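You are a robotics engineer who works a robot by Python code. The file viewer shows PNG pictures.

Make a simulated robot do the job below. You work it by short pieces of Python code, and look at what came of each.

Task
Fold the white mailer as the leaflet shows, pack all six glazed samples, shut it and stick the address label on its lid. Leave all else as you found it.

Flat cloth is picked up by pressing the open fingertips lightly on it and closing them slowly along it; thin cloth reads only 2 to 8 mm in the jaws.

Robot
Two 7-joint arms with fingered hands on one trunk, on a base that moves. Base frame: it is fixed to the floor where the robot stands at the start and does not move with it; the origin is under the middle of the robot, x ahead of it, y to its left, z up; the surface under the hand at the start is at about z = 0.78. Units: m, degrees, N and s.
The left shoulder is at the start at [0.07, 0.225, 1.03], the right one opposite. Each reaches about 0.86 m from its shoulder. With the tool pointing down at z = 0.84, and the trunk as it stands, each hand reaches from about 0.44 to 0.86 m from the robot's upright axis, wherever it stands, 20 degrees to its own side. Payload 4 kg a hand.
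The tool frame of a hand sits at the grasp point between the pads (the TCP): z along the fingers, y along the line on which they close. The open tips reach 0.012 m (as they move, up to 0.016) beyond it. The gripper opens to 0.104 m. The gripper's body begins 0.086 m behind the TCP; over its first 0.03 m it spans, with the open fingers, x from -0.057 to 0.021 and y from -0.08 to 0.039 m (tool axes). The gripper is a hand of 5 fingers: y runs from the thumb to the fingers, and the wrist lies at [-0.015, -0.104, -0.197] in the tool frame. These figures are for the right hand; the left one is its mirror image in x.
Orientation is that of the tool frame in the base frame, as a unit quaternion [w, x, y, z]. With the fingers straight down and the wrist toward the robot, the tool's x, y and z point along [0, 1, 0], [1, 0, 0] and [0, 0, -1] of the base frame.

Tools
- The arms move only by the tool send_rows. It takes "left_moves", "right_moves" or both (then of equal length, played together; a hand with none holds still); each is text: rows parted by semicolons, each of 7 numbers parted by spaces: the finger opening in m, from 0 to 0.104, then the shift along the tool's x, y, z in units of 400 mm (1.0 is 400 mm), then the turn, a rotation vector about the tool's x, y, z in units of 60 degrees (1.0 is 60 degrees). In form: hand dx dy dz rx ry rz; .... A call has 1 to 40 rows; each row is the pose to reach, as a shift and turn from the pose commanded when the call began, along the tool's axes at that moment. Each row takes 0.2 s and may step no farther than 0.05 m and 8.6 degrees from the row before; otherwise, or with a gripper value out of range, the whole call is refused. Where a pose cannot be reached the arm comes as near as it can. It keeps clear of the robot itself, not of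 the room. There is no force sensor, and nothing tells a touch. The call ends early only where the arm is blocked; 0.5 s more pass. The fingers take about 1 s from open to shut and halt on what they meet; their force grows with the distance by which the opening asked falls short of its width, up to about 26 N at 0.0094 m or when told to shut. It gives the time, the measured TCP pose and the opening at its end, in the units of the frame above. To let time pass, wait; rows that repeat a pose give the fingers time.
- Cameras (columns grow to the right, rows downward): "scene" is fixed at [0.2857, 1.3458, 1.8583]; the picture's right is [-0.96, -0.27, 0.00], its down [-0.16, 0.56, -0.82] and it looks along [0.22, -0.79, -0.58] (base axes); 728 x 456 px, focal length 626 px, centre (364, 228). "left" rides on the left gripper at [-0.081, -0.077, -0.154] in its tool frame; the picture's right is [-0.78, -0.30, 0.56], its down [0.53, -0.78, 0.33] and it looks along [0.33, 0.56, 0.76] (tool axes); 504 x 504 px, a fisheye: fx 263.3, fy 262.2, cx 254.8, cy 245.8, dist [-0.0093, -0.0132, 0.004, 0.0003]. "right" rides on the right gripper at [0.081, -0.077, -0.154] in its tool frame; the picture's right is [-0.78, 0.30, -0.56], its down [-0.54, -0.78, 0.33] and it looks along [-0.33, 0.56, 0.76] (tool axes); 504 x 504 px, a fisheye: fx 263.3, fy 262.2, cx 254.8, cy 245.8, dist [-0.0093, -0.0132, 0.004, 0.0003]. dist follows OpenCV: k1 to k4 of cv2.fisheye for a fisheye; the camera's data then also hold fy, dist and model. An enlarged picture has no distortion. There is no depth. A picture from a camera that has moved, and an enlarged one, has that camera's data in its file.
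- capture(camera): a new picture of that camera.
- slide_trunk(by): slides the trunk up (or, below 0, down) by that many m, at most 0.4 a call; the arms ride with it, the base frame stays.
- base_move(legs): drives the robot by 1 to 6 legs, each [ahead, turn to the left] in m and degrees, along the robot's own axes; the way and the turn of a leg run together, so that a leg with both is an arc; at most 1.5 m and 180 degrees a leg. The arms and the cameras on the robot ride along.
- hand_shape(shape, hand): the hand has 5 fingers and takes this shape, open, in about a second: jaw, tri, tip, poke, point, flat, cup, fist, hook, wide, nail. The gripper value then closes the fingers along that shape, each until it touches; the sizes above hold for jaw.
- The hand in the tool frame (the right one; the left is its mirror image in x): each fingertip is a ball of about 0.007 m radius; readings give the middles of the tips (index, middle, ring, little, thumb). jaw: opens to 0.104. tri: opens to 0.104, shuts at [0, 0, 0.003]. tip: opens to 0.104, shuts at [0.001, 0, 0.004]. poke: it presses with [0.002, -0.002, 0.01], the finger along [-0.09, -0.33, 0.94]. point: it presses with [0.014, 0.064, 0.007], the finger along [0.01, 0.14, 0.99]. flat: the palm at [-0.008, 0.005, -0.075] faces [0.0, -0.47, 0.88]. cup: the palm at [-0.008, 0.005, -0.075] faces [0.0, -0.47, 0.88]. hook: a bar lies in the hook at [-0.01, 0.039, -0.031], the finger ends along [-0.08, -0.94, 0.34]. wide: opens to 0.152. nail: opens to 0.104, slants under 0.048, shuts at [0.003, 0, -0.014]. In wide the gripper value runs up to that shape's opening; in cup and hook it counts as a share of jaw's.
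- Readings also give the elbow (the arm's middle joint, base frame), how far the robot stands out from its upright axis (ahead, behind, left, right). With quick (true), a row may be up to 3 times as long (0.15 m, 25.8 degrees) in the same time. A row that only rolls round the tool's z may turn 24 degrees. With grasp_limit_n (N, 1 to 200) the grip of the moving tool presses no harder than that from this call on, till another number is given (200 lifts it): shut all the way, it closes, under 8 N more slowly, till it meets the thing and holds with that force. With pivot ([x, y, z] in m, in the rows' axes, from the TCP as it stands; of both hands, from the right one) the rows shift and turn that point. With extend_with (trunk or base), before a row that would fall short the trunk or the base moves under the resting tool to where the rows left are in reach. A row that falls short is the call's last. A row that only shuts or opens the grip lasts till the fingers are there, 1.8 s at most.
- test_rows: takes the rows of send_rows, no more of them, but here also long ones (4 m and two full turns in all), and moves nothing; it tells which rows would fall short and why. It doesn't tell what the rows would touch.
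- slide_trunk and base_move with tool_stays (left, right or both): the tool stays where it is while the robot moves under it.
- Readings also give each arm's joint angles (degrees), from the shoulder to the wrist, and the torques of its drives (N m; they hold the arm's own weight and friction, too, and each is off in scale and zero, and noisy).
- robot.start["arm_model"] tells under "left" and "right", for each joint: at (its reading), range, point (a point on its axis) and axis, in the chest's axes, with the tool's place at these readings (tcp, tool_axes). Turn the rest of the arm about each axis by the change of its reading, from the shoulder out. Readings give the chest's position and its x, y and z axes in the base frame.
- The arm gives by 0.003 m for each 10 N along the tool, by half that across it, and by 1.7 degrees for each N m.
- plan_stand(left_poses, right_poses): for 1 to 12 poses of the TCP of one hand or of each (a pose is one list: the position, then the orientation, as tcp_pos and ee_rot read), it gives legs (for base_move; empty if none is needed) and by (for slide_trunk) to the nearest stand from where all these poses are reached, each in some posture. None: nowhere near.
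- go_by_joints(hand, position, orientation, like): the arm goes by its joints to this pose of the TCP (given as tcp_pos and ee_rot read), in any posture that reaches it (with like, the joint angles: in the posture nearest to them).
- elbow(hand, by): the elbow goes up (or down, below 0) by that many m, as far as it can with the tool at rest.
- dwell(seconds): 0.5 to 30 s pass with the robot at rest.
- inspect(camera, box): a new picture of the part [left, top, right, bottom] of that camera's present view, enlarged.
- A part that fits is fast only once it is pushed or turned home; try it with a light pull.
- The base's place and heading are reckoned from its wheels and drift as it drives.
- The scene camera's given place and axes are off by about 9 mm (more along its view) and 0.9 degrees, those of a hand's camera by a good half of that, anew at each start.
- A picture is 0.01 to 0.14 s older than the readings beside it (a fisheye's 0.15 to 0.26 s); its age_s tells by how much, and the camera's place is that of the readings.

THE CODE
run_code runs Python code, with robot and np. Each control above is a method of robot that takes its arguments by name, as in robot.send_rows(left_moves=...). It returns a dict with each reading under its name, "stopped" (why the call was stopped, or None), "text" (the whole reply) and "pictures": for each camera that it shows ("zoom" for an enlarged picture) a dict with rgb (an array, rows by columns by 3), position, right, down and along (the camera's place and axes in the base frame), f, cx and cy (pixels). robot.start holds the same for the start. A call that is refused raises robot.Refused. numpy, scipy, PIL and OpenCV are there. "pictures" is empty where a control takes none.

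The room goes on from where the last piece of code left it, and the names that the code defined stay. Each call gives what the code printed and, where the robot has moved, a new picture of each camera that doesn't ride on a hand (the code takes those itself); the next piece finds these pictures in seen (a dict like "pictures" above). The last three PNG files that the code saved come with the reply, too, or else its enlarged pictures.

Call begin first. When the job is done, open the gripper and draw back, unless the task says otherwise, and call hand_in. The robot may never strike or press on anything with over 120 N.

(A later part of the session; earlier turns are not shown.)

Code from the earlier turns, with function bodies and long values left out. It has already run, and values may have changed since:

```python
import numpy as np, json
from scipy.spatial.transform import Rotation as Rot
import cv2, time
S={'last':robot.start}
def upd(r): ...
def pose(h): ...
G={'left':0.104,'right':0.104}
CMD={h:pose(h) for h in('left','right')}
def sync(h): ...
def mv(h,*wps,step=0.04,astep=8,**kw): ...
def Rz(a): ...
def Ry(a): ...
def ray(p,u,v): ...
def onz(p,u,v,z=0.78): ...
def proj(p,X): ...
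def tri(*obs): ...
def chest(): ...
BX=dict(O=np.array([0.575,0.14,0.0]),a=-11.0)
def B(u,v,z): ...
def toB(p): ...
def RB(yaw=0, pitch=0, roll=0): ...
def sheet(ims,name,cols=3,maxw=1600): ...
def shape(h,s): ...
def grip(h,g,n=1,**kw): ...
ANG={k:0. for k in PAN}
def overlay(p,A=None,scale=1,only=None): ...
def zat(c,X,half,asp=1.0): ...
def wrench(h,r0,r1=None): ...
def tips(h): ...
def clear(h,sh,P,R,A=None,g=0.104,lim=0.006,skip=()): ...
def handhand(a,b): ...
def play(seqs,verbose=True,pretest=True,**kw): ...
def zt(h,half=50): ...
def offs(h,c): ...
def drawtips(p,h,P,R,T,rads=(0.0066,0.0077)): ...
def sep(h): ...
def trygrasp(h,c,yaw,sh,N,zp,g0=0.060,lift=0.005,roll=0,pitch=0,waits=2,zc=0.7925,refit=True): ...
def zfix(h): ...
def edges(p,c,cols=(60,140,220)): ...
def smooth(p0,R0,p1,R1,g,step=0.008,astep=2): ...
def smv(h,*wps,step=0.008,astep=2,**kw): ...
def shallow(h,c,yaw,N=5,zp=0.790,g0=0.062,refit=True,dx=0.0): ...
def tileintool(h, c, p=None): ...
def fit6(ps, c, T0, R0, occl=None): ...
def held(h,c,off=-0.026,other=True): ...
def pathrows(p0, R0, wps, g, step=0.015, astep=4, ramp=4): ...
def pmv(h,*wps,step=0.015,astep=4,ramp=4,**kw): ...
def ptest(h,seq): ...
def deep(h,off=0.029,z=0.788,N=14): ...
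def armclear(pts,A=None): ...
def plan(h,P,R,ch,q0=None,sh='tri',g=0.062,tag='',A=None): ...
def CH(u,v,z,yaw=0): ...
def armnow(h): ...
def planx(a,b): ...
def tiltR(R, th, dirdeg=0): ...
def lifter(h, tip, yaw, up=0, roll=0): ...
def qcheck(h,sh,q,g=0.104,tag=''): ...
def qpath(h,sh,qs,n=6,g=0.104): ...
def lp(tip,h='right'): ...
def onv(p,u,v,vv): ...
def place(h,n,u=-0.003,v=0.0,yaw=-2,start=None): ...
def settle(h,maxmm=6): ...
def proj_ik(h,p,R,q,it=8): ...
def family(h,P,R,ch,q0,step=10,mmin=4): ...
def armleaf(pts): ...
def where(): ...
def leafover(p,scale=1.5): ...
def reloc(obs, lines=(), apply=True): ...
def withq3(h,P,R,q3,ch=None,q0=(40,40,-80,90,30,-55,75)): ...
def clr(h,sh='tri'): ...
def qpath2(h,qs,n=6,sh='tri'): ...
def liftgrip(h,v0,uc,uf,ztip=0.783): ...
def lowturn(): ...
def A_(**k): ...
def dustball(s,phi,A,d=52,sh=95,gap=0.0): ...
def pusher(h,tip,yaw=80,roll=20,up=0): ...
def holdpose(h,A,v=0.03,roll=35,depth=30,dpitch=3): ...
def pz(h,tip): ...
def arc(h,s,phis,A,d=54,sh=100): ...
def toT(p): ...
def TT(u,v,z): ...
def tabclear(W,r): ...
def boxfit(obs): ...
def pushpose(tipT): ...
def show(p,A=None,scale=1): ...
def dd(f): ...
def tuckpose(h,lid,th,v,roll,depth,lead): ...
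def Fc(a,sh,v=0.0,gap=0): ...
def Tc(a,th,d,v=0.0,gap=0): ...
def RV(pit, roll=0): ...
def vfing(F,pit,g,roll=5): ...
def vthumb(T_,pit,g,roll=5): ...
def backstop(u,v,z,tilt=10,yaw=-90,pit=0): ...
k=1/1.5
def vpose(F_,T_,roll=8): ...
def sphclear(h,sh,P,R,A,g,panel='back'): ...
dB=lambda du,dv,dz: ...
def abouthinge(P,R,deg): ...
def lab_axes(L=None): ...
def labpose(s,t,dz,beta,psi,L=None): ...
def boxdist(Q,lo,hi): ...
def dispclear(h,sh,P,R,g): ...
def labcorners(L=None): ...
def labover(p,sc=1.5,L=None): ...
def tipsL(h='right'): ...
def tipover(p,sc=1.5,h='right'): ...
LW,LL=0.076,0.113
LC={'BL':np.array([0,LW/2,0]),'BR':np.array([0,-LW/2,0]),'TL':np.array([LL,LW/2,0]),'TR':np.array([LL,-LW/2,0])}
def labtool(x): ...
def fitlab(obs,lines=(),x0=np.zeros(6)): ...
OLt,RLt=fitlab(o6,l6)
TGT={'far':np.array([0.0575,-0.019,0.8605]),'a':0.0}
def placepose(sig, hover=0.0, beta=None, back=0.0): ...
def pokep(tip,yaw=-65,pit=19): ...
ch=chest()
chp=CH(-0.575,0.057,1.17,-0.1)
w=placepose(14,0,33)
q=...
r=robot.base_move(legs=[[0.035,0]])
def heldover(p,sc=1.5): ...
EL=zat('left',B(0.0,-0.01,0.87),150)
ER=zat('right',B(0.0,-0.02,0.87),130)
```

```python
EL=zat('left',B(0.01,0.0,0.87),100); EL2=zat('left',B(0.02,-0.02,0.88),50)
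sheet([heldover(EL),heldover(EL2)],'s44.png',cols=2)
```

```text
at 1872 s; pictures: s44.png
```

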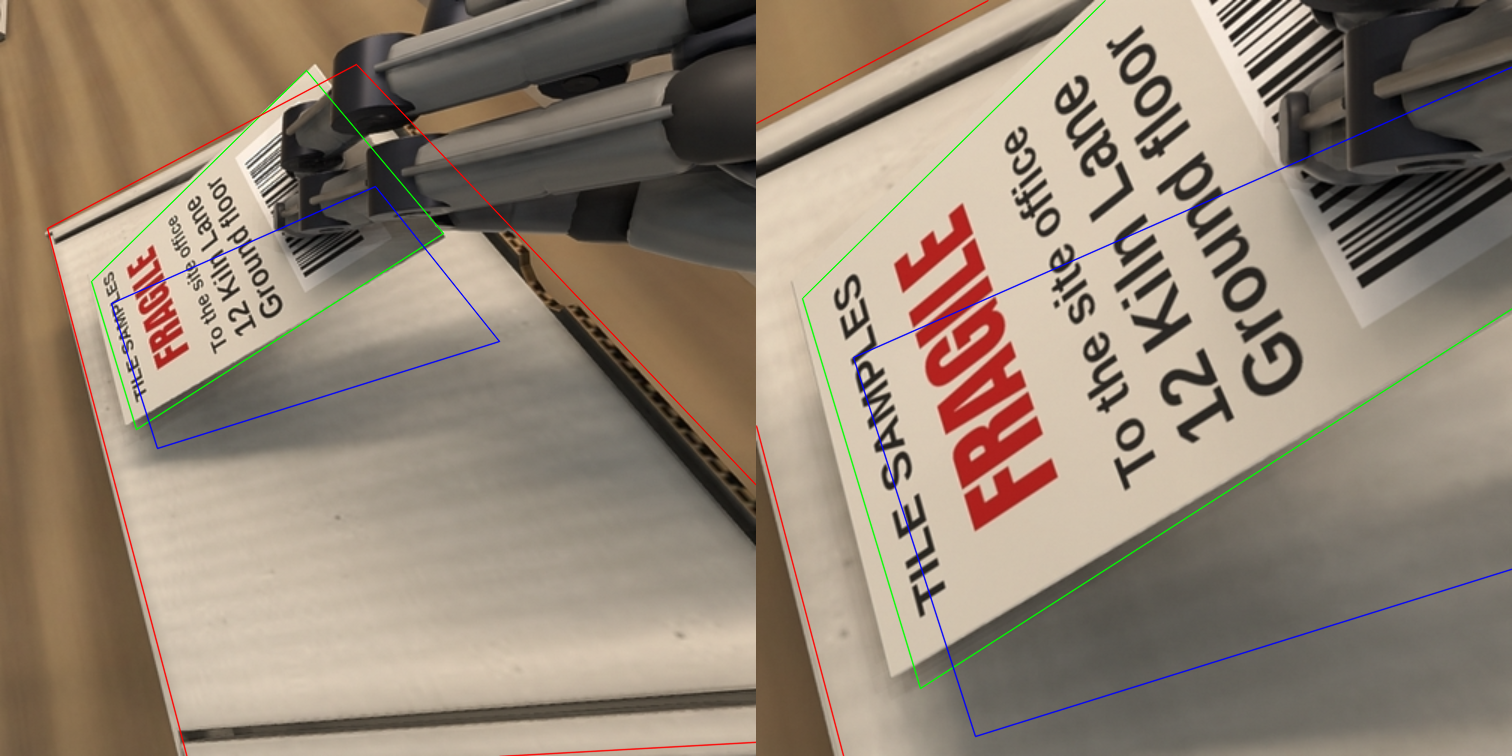

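```python
P_,R_=pose('right'); Ow=P_+R_@OLt; nw=R_@RLt[:,2]
def onlab(p,u,v):
    o,d=ray(p,u,v); return toB(o+d*np.dot(Ow-o,nw)/np.dot(d,nw))
ms={'TL':onlab(EL2,135*k,678*k),'TR':onlab(EL2,36*k,282*k),'BL':onlab(EL,443*k,236*k),'BR':onlab(EL,316*k,65*k)}
for n in ms: print(n,np.round(ms[n],4),np.round(toB(P_+R_@(OLt+RLt@LC[n])),4))
for nm,px,zz in [('BRcorner',(45,232),0.860),('back edge',(179,745),0.860),('back edge',(108,480),0.860),('front top mid',(756,520),0.858),('front top mid',(600,338),0.858),('lid left edge',(230,728),0.860),('lid left edge',(750,690),0.859),('lid right edge',(60,243),0.860),('lid right edge',(190,178),0.860)]:
    print(nm,np.round(toB(onz(EL,px[0]*k,px[1]*k,zz)),4))
```

```text
TL [0.0623 0.0146 0.8795] [0.058  0.0185 0.8817]
TR [ 0.0588 -0.0621  0.8812] [ 0.0579 -0.0575  0.8817]
BL [-0.0416  0.0195  0.9342] [-0.0419  0.0187  0.9344]
BR [-0.0445 -0.0556  0.9357] [-0.0421 -0.0573  0.9344]
BRcorner [ 0.0803 -0.1216  0.86  ]
back edge [0.08   0.1163 0.86  ]
back edge [0.0809 0.026  0.86  ]
front top mid [-0.0743  0.0809  0.858 ]
front top mid [-0.0763  0.0266  0.858 ]
lid left edge [0.0627 0.113  0.86  ]
lid left edge [-0.0518  0.1143  0.859 ]
lid right edge [ 0.0736 -0.1085  0.86  ]
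lid right edge [ 0.002  -0.1075  0.86  ]
at 1872 s; pictures: none, as the robot has not moved
```

```python
Xm=np.array([R_.T@(B(*ms[n])-P_) for n in ('BL','BR','TL','TR')]); Xl=np.array([LC[n] for n in ('BL','BR','TL','TR')])
Rk_,_=Rot.align_vectors(Xm-Xm.mean(0),Xl-Xl.mean(0)); RLt=Rk_.as_matrix(); OLt=Xm.mean(0)-RLt@Xl.mean(0)
print(np.round(RLt.T@(np.array([0,0,0.003])-OLt)*1000,1))
TGT={'far':np.array([0.060,-0.016,0.8605]),'a':0.0}
sync('right')
pmv('right',placepose(28,0.02),placepose(28,0.005),step=0.004,astep=2)
EL=zat('left',B(0.01,0.0,0.87),100); ER=zat('right',B(0.02,-0.02,0.875),60)
sheet([heldover(EL),heldover(ER)],'s45.png',cols=2)
```

```text
[17.5  5.   0.2]
right at [0.539  0.1432 0.9111] err [-0.0006  0.     -0.0005] aerr 0.1 gap 0.0012 t 1873.6 q [33.5, 9.9, -78.2, 89.1, -69.7, -101.1, 73.8]
at 1874 s; pictures: scene, s45.png
```

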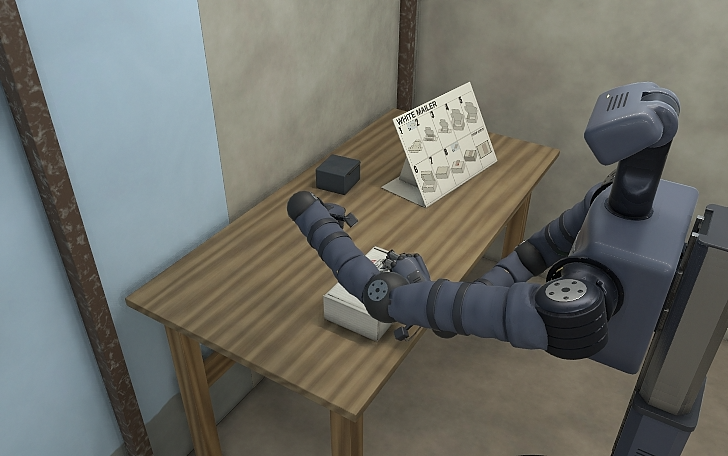

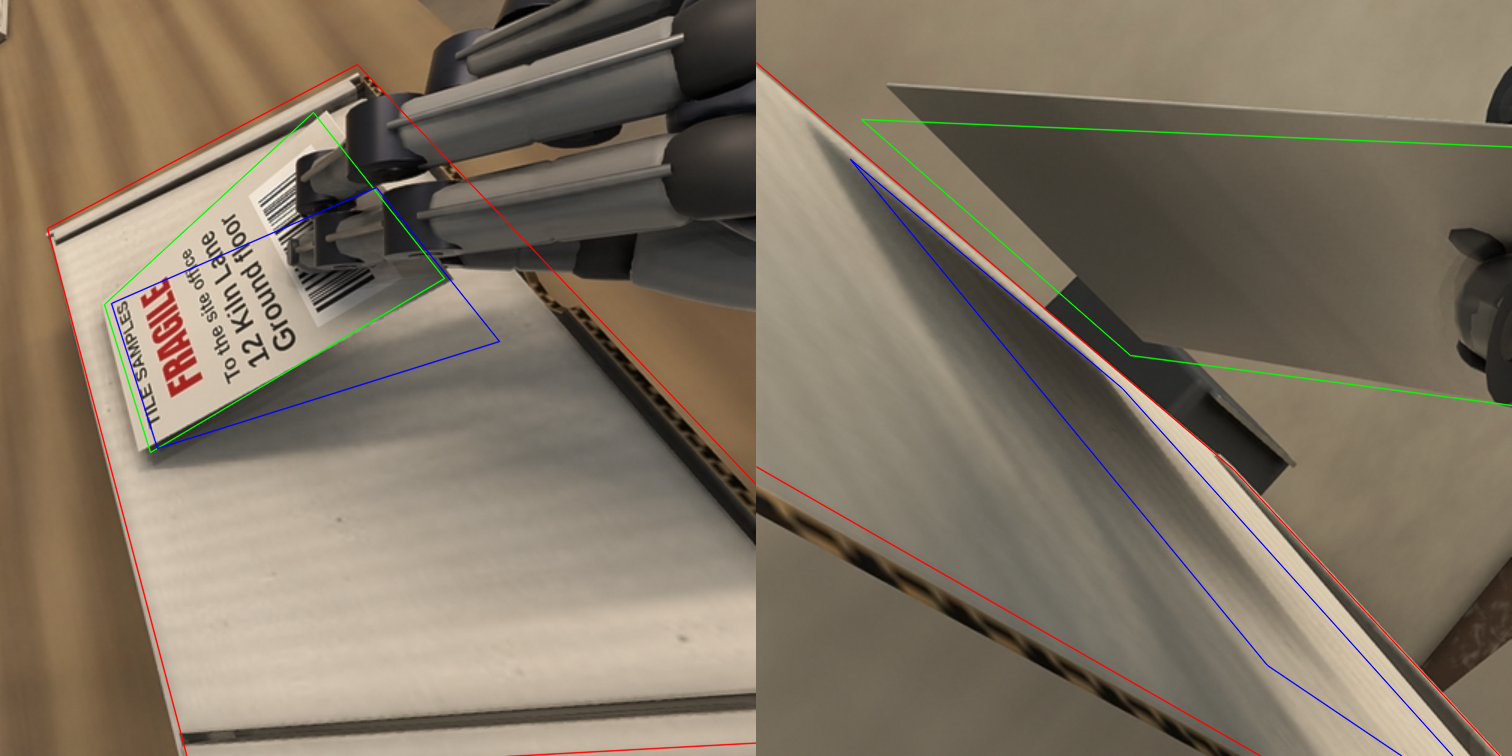

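```python
Pm,Rm=pose('right')
o7=[(ER,(Pm,Rm),n,(px[0]*k,px[1]*k)) for n,px in {'TL':(132,85),'TR':(387,343)}.items()]
o7+=[(EL,(Pm,Rm),n,(px[0]*k,px[1]*k)) for n,px in {'TL':(139,450),'TR':(103,305),'BL':(452,279),'BR':(326,111)}.items()]
l7=[(ER,(Pm,Rm),('TL','BL'),(722*k,124*k)),(ER,(Pm,Rm),('TR','BR'),(730*k,405*k))]
OLt,RLt=fitlab(o7,l7)
for n in LC: print(n,np.round(toB(Pm+Rm@(OLt+RLt@LC[n])),4))
for n,a,b in [('TL',(132,85),(139,450)),('TR',(387,343),(103,305))]:
    r=tri((ER,a[0]*k,a[1]*k),(EL,b[0]*k,b[1]*k)); print(n,np.round(toB(r[0]),4),np.round(r[1],4))
sheet([heldover(EL),heldover(ER)],'s46.png',cols=2)
```

```text
res 0.85 shift [ 2.6 -0.4 -4. ] rot [1.4 0.5 3.9] pinch in label [19.   3.5 -0.2]
BL [-0.0409  0.0234  0.9199]
BR [-0.0432 -0.0524  0.9165]
TL [0.0612 0.0225 0.8714]
TR [ 0.0589 -0.0534  0.868 ]
TL [0.0619 0.0219 0.8711] [0.0003 0.0003]
TR [ 0.059  -0.0528  0.868 ] [0.0008 0.0008]
at 1874 s; pictures: s46.png
```

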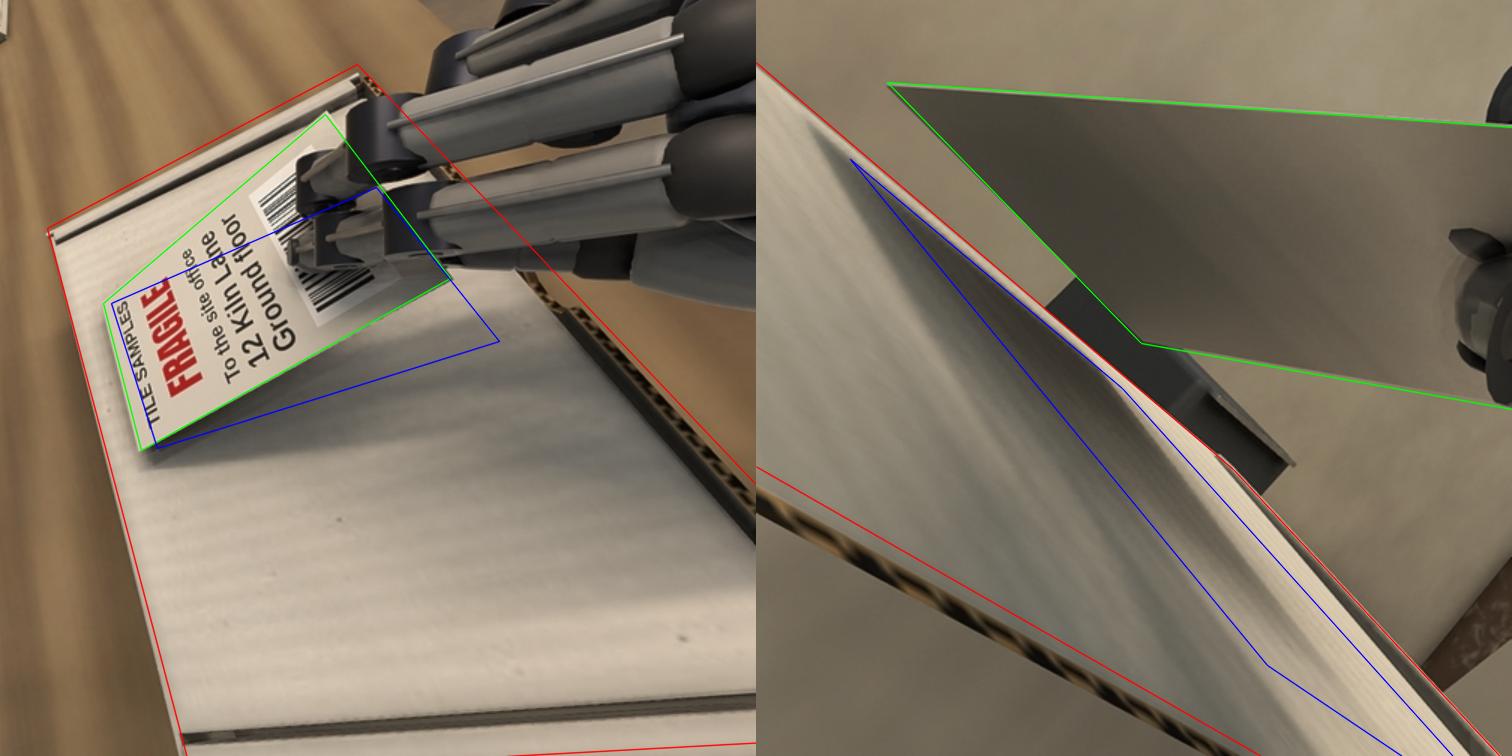

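```python
wF=placepose(15,0,31)
print(clear('right','tip',wF[0],wF[1],ANG,0.014,0.03))
sync('right')
pmv('right',placepose(27,0.006),placepose(27,0.0),placepose(21,0,29),wF,step=0.003,astep=2)
print(np.round(tips('right'),4))
EL=zat('left',B(0.01,0.0,0.87),100); ER=zat('right',B(-0.02,-0.02,0.87),90)
def tgtover(p,sc=1.5):
    im=cv2.resize(p['rgb'],None,fx=sc,fy=sc).copy(); f_=TGT['far']
    pts=np.array([np.ravel(proj(p,B(f_[0]+a,f_[1]+b,0.860)))*sc for a,b in [(-LL,LW/2),(-LL,-LW/2),(0,-LW/2),(0,LW/2)]]); cv2.polylines(im,[np.round(pts).astype(np.int32)],True,(0,0,255),1,cv2.LINE_AA)
    return im
sheet([tgtover(EL),tgtover(ER)],'s47.png',cols=2)
```

```text
{'front': ('thB', 6), 'lid': ('thD', 6), 'tuck': ('thM', 9)}
right at [0.5335 0.1427 0.884 ] err [ 0.0006 -0.0009 -0.0019] aerr 0.1 gap 0.0 t 1876.7 q [31.7, 11.4, -78.3, 90.3, -66.7, -98.4, 71.1]
[[-0.0235 -0.0058  0.886 ]
 [-0.0323 -0.0199  0.8894]
 [-0.0929  0.0039  0.9161]
 [-0.1023 -0.0038  0.9203]
 [-0.0328 -0.014   0.8771]]
at 1877 s; pictures: scene, s47.png
```

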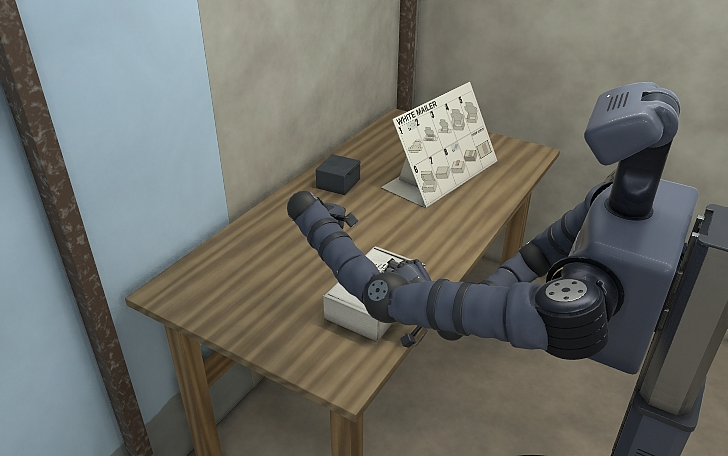

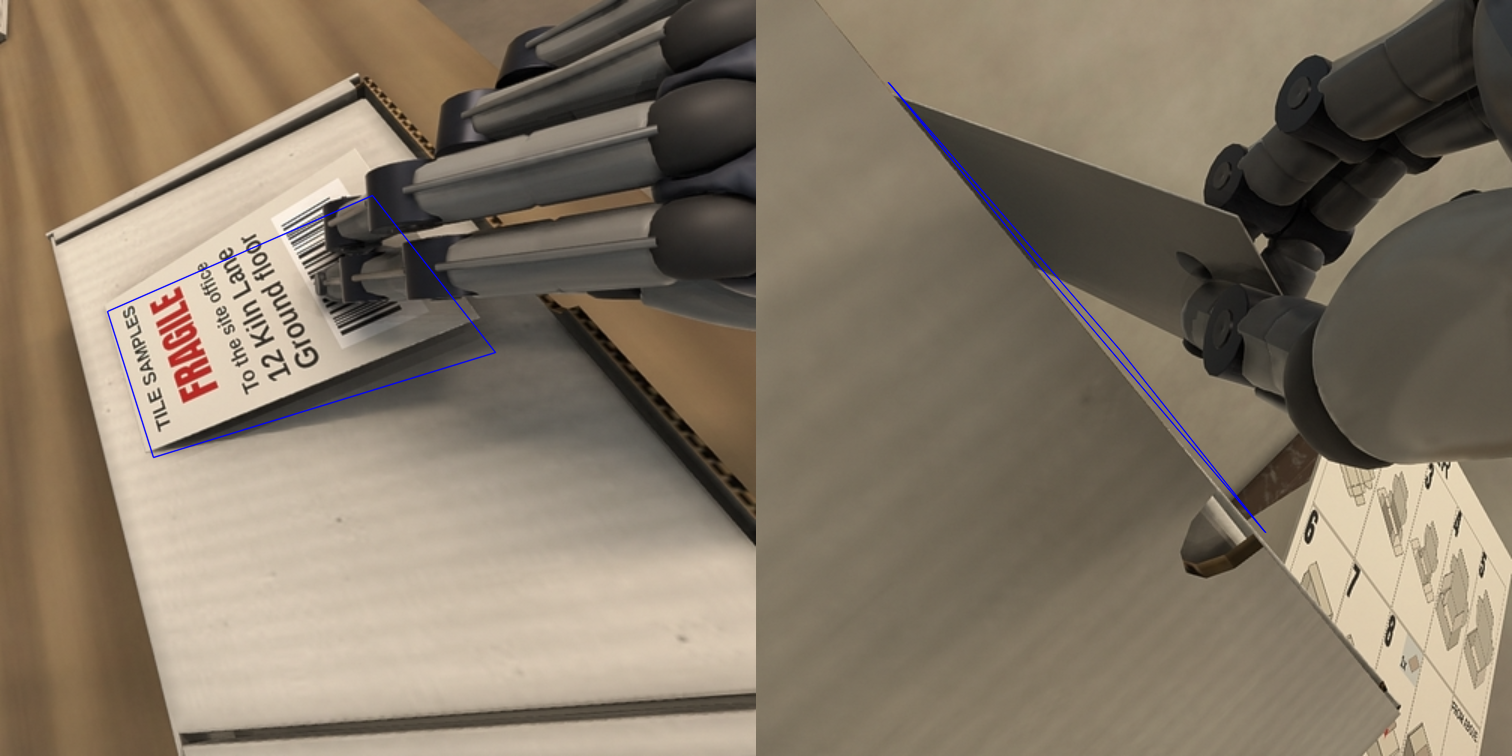

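```python
def pokep(pt,yaw=-80,pit=19):
    R=RB(yaw,pit); return B(pt[0],pt[1],pt[2]+0.007)-R@np.array([-0.0015,0.0039,0.0045]),R
sync('left')
pmv('left',pokep((0.049,-0.016,0.90)),pokep((0.049,-0.016,0.872)),step=0.008)
print(handhand(('left','tip',*CMD['left'],0.0),('right','tri',*CMD['right'],0.0)))
sync('left'); print(np.round(tips('left')[0],4))
r0=dict(S['last'])
for z_ in (0.867,0.8645,0.8625):
    mv('left',pokep((0.049,-0.016,z_)),verbose=False); print(z_,np.round(tips('left')[0],4),np.round(wrench('left',r0),1),S['last']['left_fingertips'][0])
EL=zat('left',B(0.01,-0.01,0.87),110); ER=zat('right',B(0.0,-0.02,0.87),90)
sheet([tgtover(EL),tgtover(ER)],'s48.png',cols=2)
```

```text
left at [0.6117 0.121  0.8821] err [-0.0003  0.0013  0.0001] aerr 0.4 gap 0.0001 t 1880.5 q [56.6, 9.6, -51.3, 58.2, 89.1, -58.2, -56.3]
('cam', 'palm', 54)
[ 0.0477 -0.0116  0.8795]
0.867 [ 0.0492 -0.0134  0.8736] [-0.6 -0.2  0.2] [-0.0016, 0.0009, 0.0031]
0.8645 [ 0.0495 -0.0125  0.8715] [-2.3  2.1  1.2] [-0.0016, 0.0009, 0.0031]
0.8625 [ 0.0494 -0.0127  0.87  ] [-1.6  1.4  1.1] [-0.0016, 0.0009, 0.0031]
at 1882 s; pictures: scene, s48.png
```

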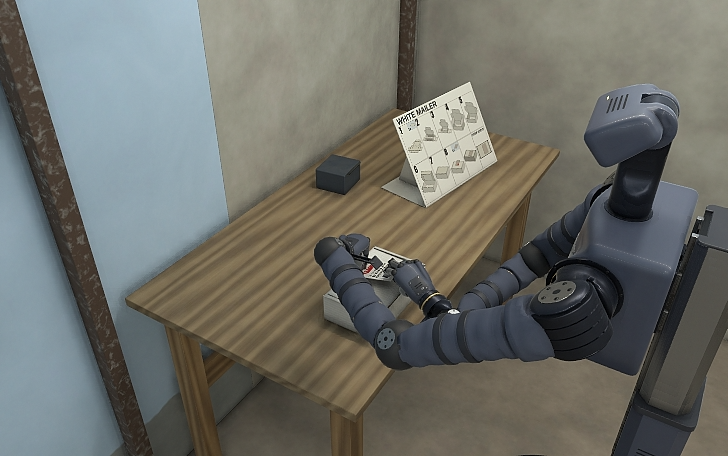

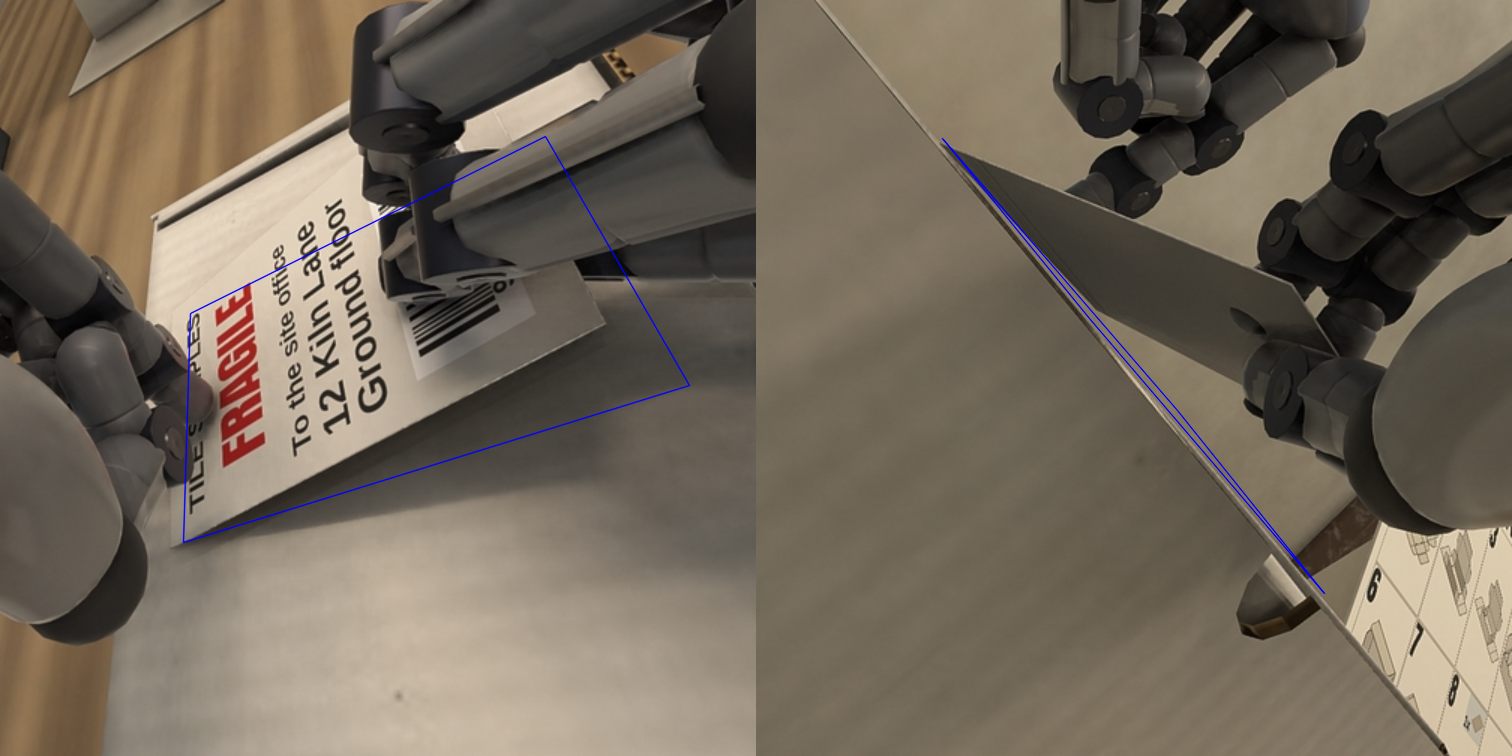

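```python
mv('left',pokep((0.049,-0.016,0.8605)),verbose=False); print(np.round(tips('left')[0],4),np.round(wrench('left',r0),1),S['last']['left_fingertips'][0])
grip('right',0.011,3)
print(np.round(tips('right'),4))
ER0=zat('right',B(0.0,-0.02,0.87),90)
P0,R0r=CMD['right']
n=12; rr=[]; rl=[]
for i in range(1,n+1):
    f=i/n; rr.append((P0+dB(-0.040*f,0,0.001*f),R0r,0.011))
    rl.append((*pokep((0.049,-0.016,0.8605-0.0030*min(1,max(0,(f-0.15)/0.5)))),G['left']))
play({'right':rr,'left':rl})
print(np.round(tips('left')[0],4),np.round(wrench('left',r0),1),S['last']['left_fingertips'][0])
EL=zat('left',B(0.01,-0.01,0.87),110); ER=zat('right',B(0.0,-0.02,0.87),90)
sheet([tgtover(ER0),tgtover(ER),tgtover(EL)],'s49.png',cols=2)
```

```text
[ 0.0495 -0.0139  0.8693] [-1.7  1.6  3.5] [-0.0016, 0.0009, 0.0031]
right at [0.5335 0.1426 0.8838] err [ 0.0006 -0.001  -0.0021] aerr 0.3 gap 0.011 t 1884.4 q [31.9, 11.5, -78.2, 90.9, -66.5, -98.5, 70.5]
[[-0.0193 -0.0058  0.8888]
 [-0.0291 -0.0202  0.8937]
 [-0.0927  0.0039  0.9161]
 [-0.1022 -0.0039  0.9203]
 [-0.0374 -0.0146  0.8736]]
right at [0.4946 0.1551 0.8857] err [-0.     -0.0002 -0.0012] aerr 0.3 gap 0.0105 t 1887.3 q [26.5, 12.5, -77.8, 96.9, -72.1, -100.2, 67.1]
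left at [0.6143 0.1171 0.8667] err [ 0.0023 -0.0026 -0.0008] aerr 0.4 gap 0.0001 t 1887.3 q [55.9, 8.4, -50.9, 55.3, 89.6, -57.8, -59.0]
[ 0.0503 -0.0139  0.8643] [-1.3  0.3  0.6] [-0.0025, 0.0002, 0.0026]
at 1887 s; pictures: scene, s49.png
```

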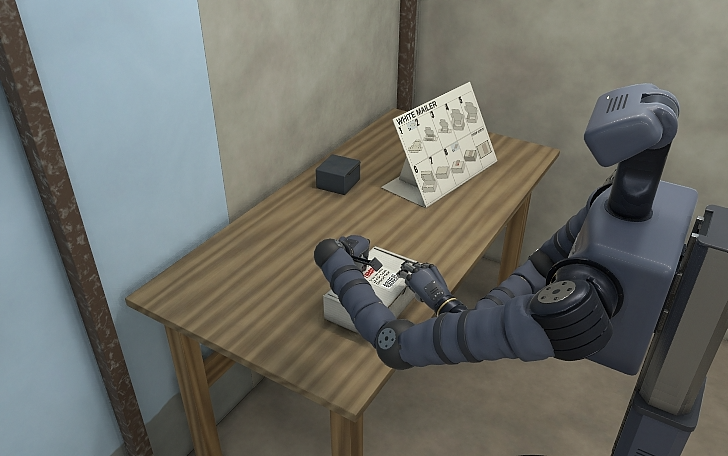

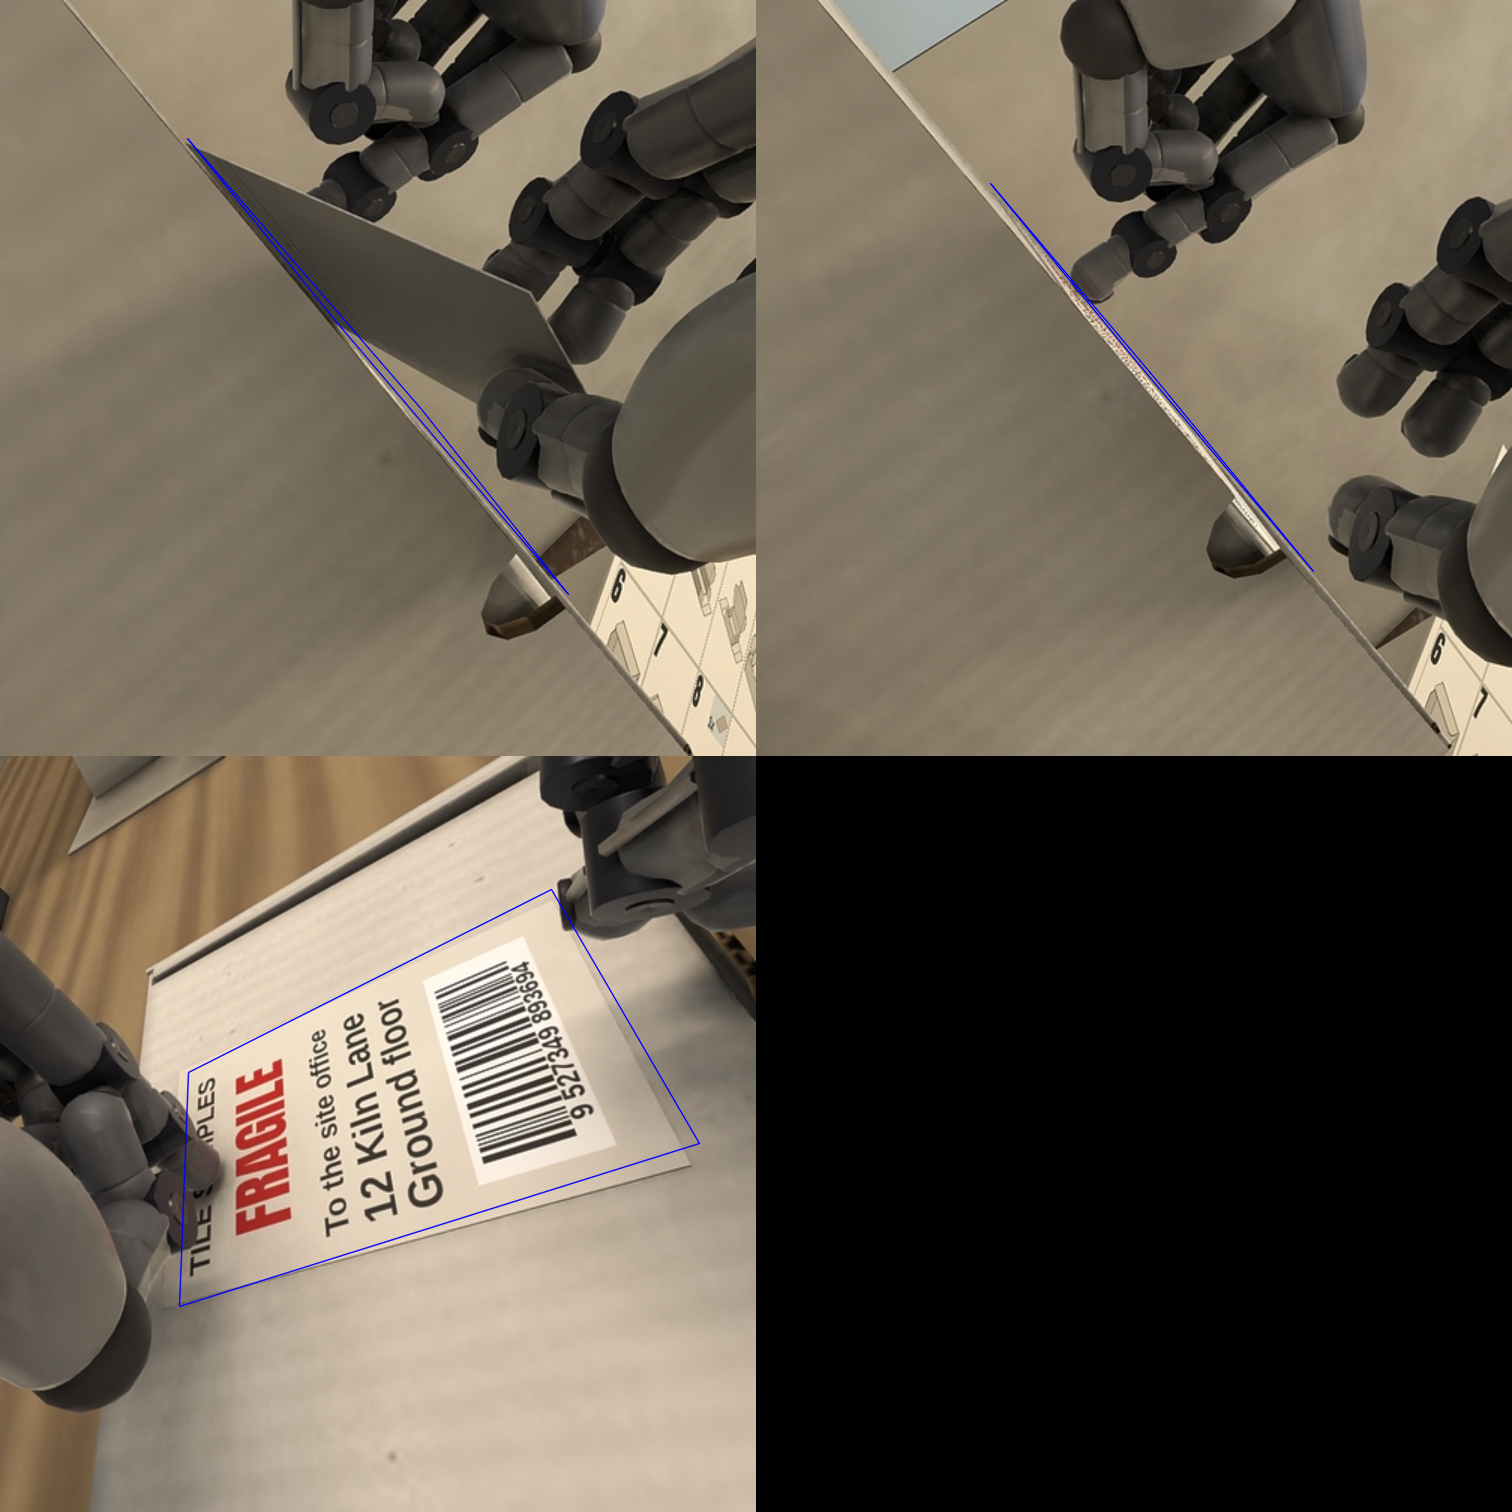

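```python
P0,R0r=CMD['right']
pmv('right',(P0+dB(-0.02,0,0.03),R0r),(B(-0.06,-0.22,0.97),RB(15,10)),step=0.015,astep=5); clr('right','tri')
r0=dict(S['last'])
for z_ in (0.856,0.8545):
    mv('left',pokep((0.049,-0.016,z_)),verbose=False); print(z_,np.round(tips('left')[0],4),np.round(wrench('left',r0),1),S['last']['left_fingertips'][0])
robot.dwell(seconds=1.0)
pmv('left',pokep((0.049,-0.016,0.868)),pokep((0.005,-0.017,0.868)),pokep((0.005,-0.017,0.862)),step=0.008)
r0=dict(S['last'])
for z_ in (0.859,0.857,0.855,0.853,0.851):
    mv('left',pokep((0.005,-0.017,z_)),verbose=False); F=wrench('left',r0); print(z_,np.round(tips('left')[0],4),np.round(F,1),S['last']['left_fingertips'][0])
    if F[2]>11: break
ER=zat('right',B(0.0,-0.02,0.86),100); EL=zat('left',B(0.0,-0.01,0.86),130)
sheet([tgtover(ER),tgtover(EL)],'s50.png',cols=2)
```

```text
right at [ 0.447  -0.0502  0.968 ] err [ 0.001  -0.0017 -0.002 ] aerr 0.4 gap 0.0105 t 1892.3 q [33.0, 66.2, -32.1, 123.2, 51.3, -62.5, 32.0]
   at [-0.058 -0.221  0.968] q [ 33  66 -32 123  51 -62  32] arm 432 hand 297 chest z 1.190
0.856 [ 0.0486 -0.0117  0.8645] [ 1.  -1.1  0.4] [-0.0025, 0.0002, 0.0026]
0.8545 [ 0.0485 -0.0104  0.8634] [ 0.4 -0.   3.4] [-0.0024, -0.0013, 0.0027]
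left at [0.5708 0.1301 0.8715] err [ 0.0012 -0.0015 -0.0005] aerr 0.2 gap 0.0001 t 1897.0 q [51.1, 14.0, -52.5, 71.2, 84.9, -55.8, -48.6]
0.859 [ 0.0062 -0.0153  0.8669] [ 0.5 -0.6 -1. ] [-0.0014, 0.0011, 0.0031]
0.857 [ 0.0064 -0.0142  0.8637] [0.5 0.4 0.2] [-0.0014, 0.0011, 0.0031]
0.855 [ 0.0065 -0.014   0.8615] [0.9 0.  0.6] [-0.0014, 0.0011, 0.0031]
0.853 [ 0.0064 -0.0137  0.8628] [ 1.5 -1.   2.7] [-0.0014, 0.0011, 0.0031]
0.851 [ 0.0066 -0.0138  0.8624] [0.9 0.6 5.8] [-0.0014, 0.0011, 0.0031]
at 1899 s; pictures: scene, s50.png
```

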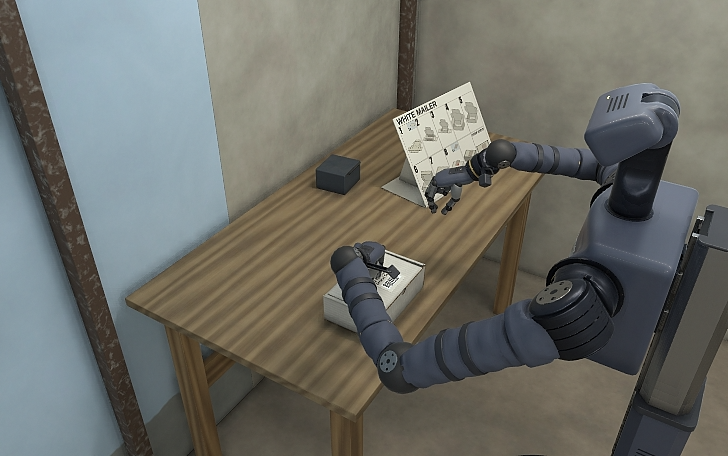

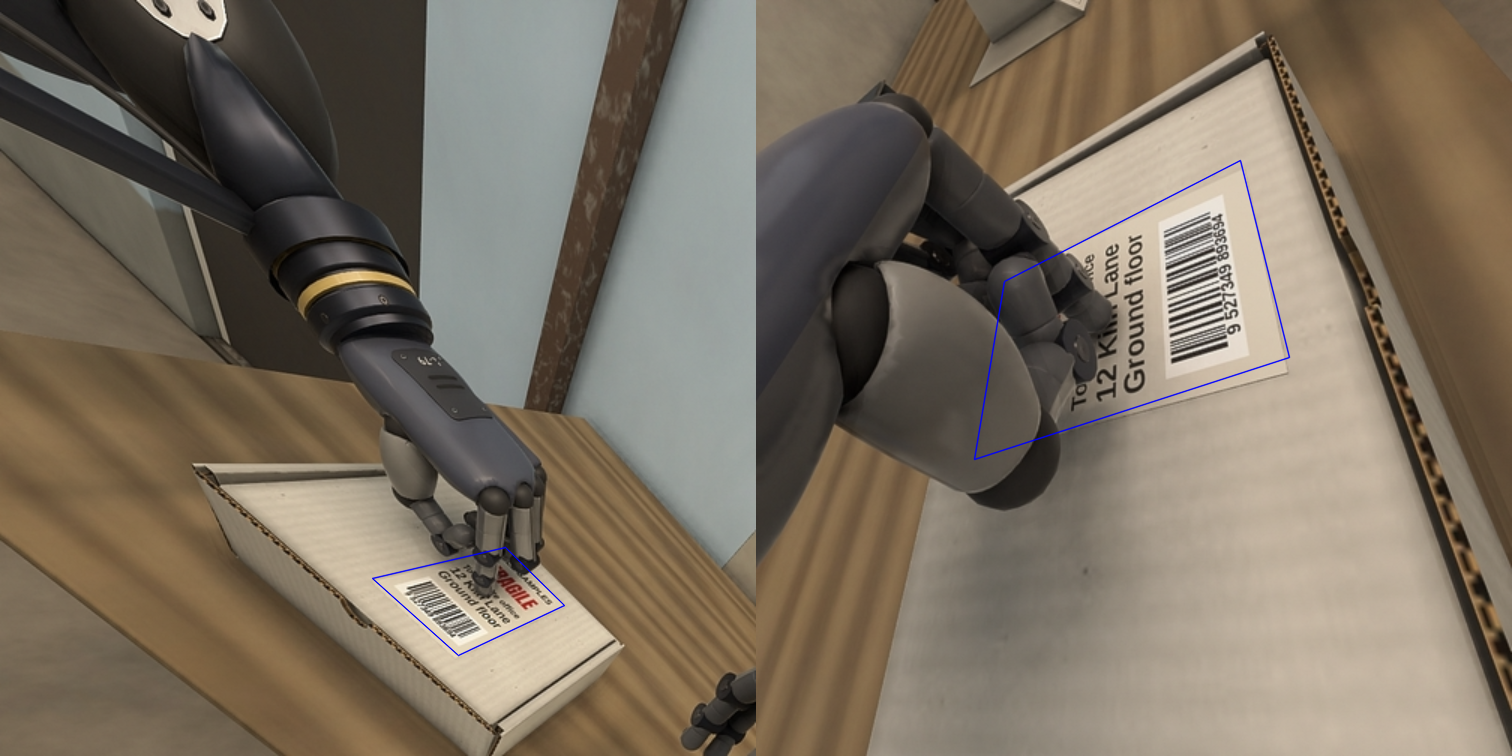

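```python
for z_ in (0.8495,0.848):
    mv('left',pokep((0.005,-0.017,z_)),verbose=False); F=wrench('left',r0); print(z_,np.round(tips('left')[0],4),np.round(F,1),S['last']['left_fingertips'][0])
robot.dwell(seconds=1.0)
zsurf=lambda u:0.8555+(u-0.006)*0.034
def presspt(u,v,depth=0.007,hold=3):
    P1_,R1_=pokep((u,v,zsurf(u)+0.009))
    pmv('left',(CMD['left'][0]*[1,1,0]+[0,0,max(P1_[2],CMD['left'][0][2])],CMD['left'][1]),(P1_,R1_),step=0.012,verbose=False)
    r0=dict(S['last'])
    rows=[(*pokep((u,v,zsurf(u)+d)),G['left']) for d in [0.005,0.002,0.0,-0.002,-0.004,-0.0055]+[-depth]*hold]
    play({'left':rows},verbose=False)
    print((u,v),np.round(tips('left')[0],4),np.round(wrench('left',r0),1))
for u,v in [(0.005,0.008),(0.047,0.006),(0.047,-0.020),(0.047,-0.046)]:
    presspt(u,v)
```

```text
0.8495 [ 0.0065 -0.0152  0.8626] [ 3.  -2.1  6.6] [-0.0022, 0.0002, 0.0032]
0.848 [ 0.0066 -0.0155  0.8626] [ 1.6 -0.1  7.9] [-0.0022, 0.0002, 0.0032]
(0.005, 0.008) [0.0065 0.012  0.8611] [-2.   2.3  9.2]
(0.047, 0.006) [0.0464 0.0091 0.8634] [1.6 1.6 9.6]
(0.047, -0.02) [ 0.0471 -0.0157  0.8631] [ 1.  -1.5  7.8]
(0.047, -0.046) [ 0.0483 -0.0422  0.8629] [0.7 0.4 8.4]
at 1916 s; pictures: scene
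```

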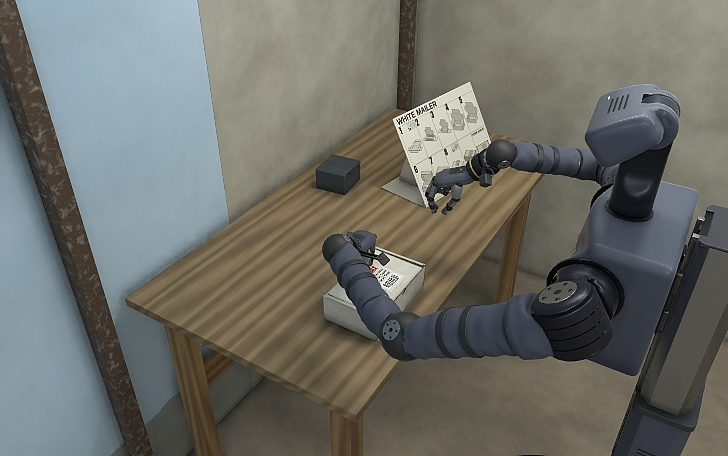

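```python
for u,v in [(0.026,-0.032),(0.005,-0.044),(-0.017,-0.031),(-0.038,-0.042),(-0.038,-0.016),(-0.038,0.010),(-0.017,-0.003),(0.026,-0.006),(0.005,-0.018)]:
    presspt(u,v,depth=0.009)
P0,R0l=CMD['left']
pmv('left',(P0+np.array([0,0,0.03]),R0l),pokep((0.09,0.02,0.95),-80,5),step=0.012)
ER=zat('right',B(0.0,-0.02,0.86),100); EL=zat('left',B(0.0,-0.01,0.86),125)
sheet([tgtover(ER),tgtover(EL)],'s51.png',cols=2)
```

```text
(0.026, -0.032) [ 0.0251 -0.0285  0.8631] [ 0.7  0.7 11.7]
(0.005, -0.044) [ 0.0044 -0.0401  0.8617] [ 0.1 -0.4 10.3]
(-0.017, -0.031) [-0.0167 -0.0278  0.8611] [-1.4 -0.6 11.5]
(-0.038, -0.042) [-0.0382 -0.0376  0.8612] [ 2.3 -0.8  9. ]
(-0.038, -0.016) [-0.0386 -0.0114  0.8598] [-1.6  1.9 11.7]
(-0.038, 0.01) [-0.0402  0.0153  0.8612] [-0.2  1.3 10.1]
(-0.017, -0.003) [-0.0179 -0.      0.8616] [-0.8  0.7 11.9]
(0.026, -0.006) [ 0.0267 -0.0026  0.8614] [-2.1  0.2 12. ]
(0.005, -0.018) [ 0.0057 -0.0142  0.8619] [-1.9  1.2 11.1]
left at [0.663  0.1399 0.9612] err [ 0.0014 -0.0013  0.0001] aerr 0.5 gap 0.0001 t 1954.8 q [73.5, 4.8, -54.0, 43.7, 86.1, -72.5, -51.8]
at 1955 s; pictures: scene, s51.png
```

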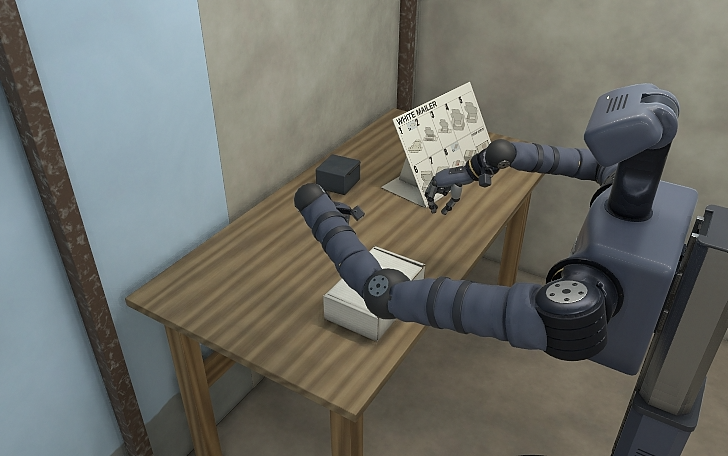

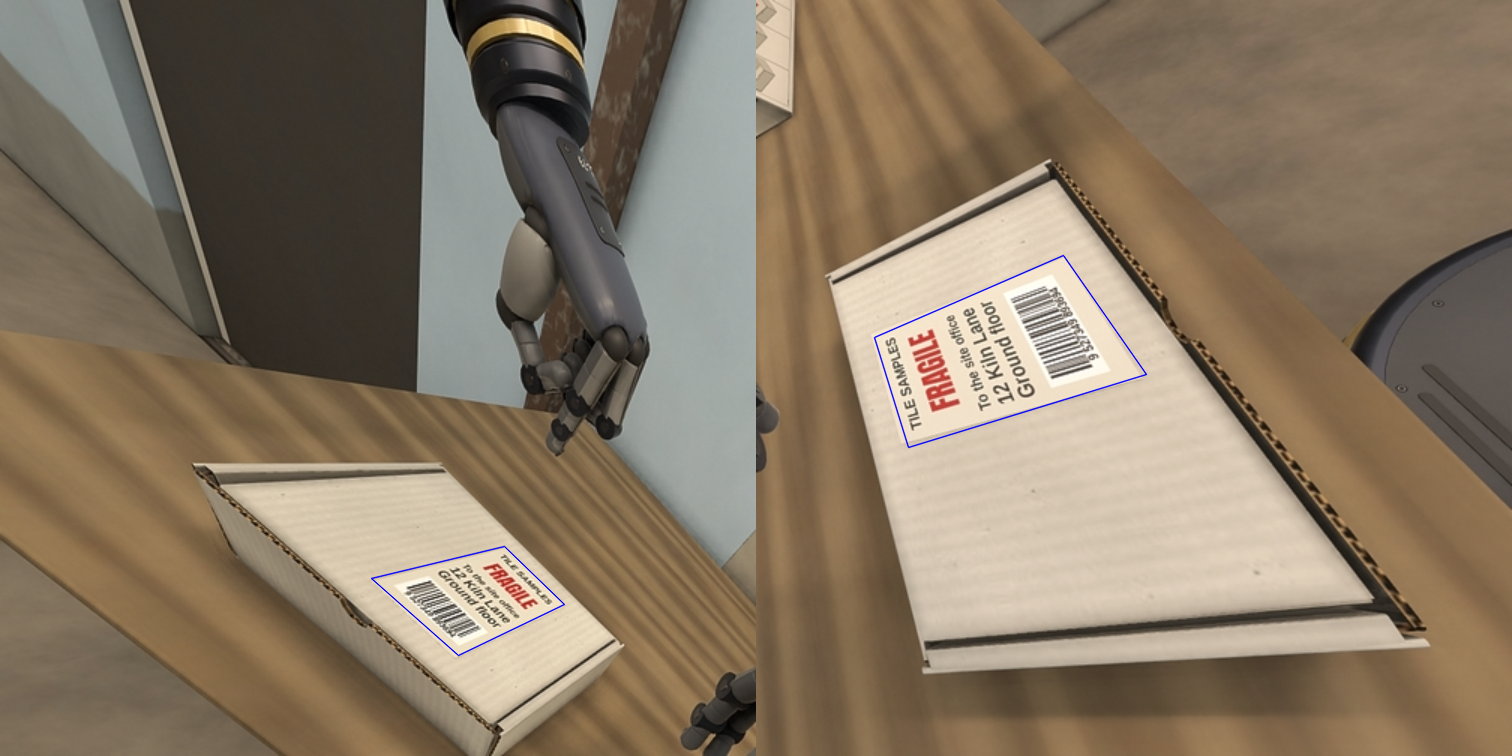

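```python
T0=zat('right',B(0.0,-0.02,0.857),62)
pmv('left',pokep((-0.030,-0.008,0.885)),pokep((-0.030,-0.008,zsurf(-0.03)+0.006)),step=0.012)
r0=dict(S['last'])
mv('left',pokep((-0.030,-0.008,zsurf(-0.03)-0.001)),verbose=False); print(np.round(tips('left')[0],4),np.round(wrench('left',r0),1))
mv('left',pokep((-0.030,-0.008,zsurf(-0.03)-0.002)),verbose=False); print(np.round(tips('left')[0],4),np.round(wrench('left',r0),1))
pmv('left',pokep((-0.030,-0.020,zsurf(-0.03)-0.002)),step=0.002,verbose=False); print(np.round(tips('left')[0],4),np.round(wrench('left',r0),1),S['last']['left_fingertips'][0])
P0,R0l=CMD['left']
pmv('left',(P0+np.array([0,0,0.03]),R0l),pokep((0.09,0.02,0.95),-80,5),step=0.012)
T1=zat('right',B(0.0,-0.02,0.857),62)
g0=cv2.cvtColor(T0['rgb'],cv2.COLOR_RGB2GRAY); g1=cv2.cvtColor(T1['rgb'],cv2.COLOR_RGB2GRAY)
sheet([cv2.resize(x,None,fx=1.5,fy=1.5) for x in (T0['rgb'],np.dstack([g0,g1,g1]))],'s52.png',cols=2)
```

```text
left at [0.5407 0.1498 0.8708] err [ 0.0019 -0.0006  0.0005] aerr 0.3 gap 0.0001 t 1958.6 q [48.4, 20.0, -55.4, 82.5, 83.2, -52.8, -41.9]
[-0.0307 -0.0045  0.8613] [ 0.5 -0.3 -0.6]
[-0.0305 -0.0047  0.8612] [ 0.4 -0.5  1.2]
[-0.0298 -0.0147  0.8613] [0.3 0.3 1.9] [-0.0019, -0.0002, 0.0035]
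left at [0.6631 0.1406 0.9623] err [ 0.0015 -0.0006  0.0012] aerr 0.4 gap 0.0001 t 1965.9 q [73.9, 4.4, -54.4, 42.7, 86.3, -72.6, -52.1]
at 1966 s; pictures: scene, s52.png
```

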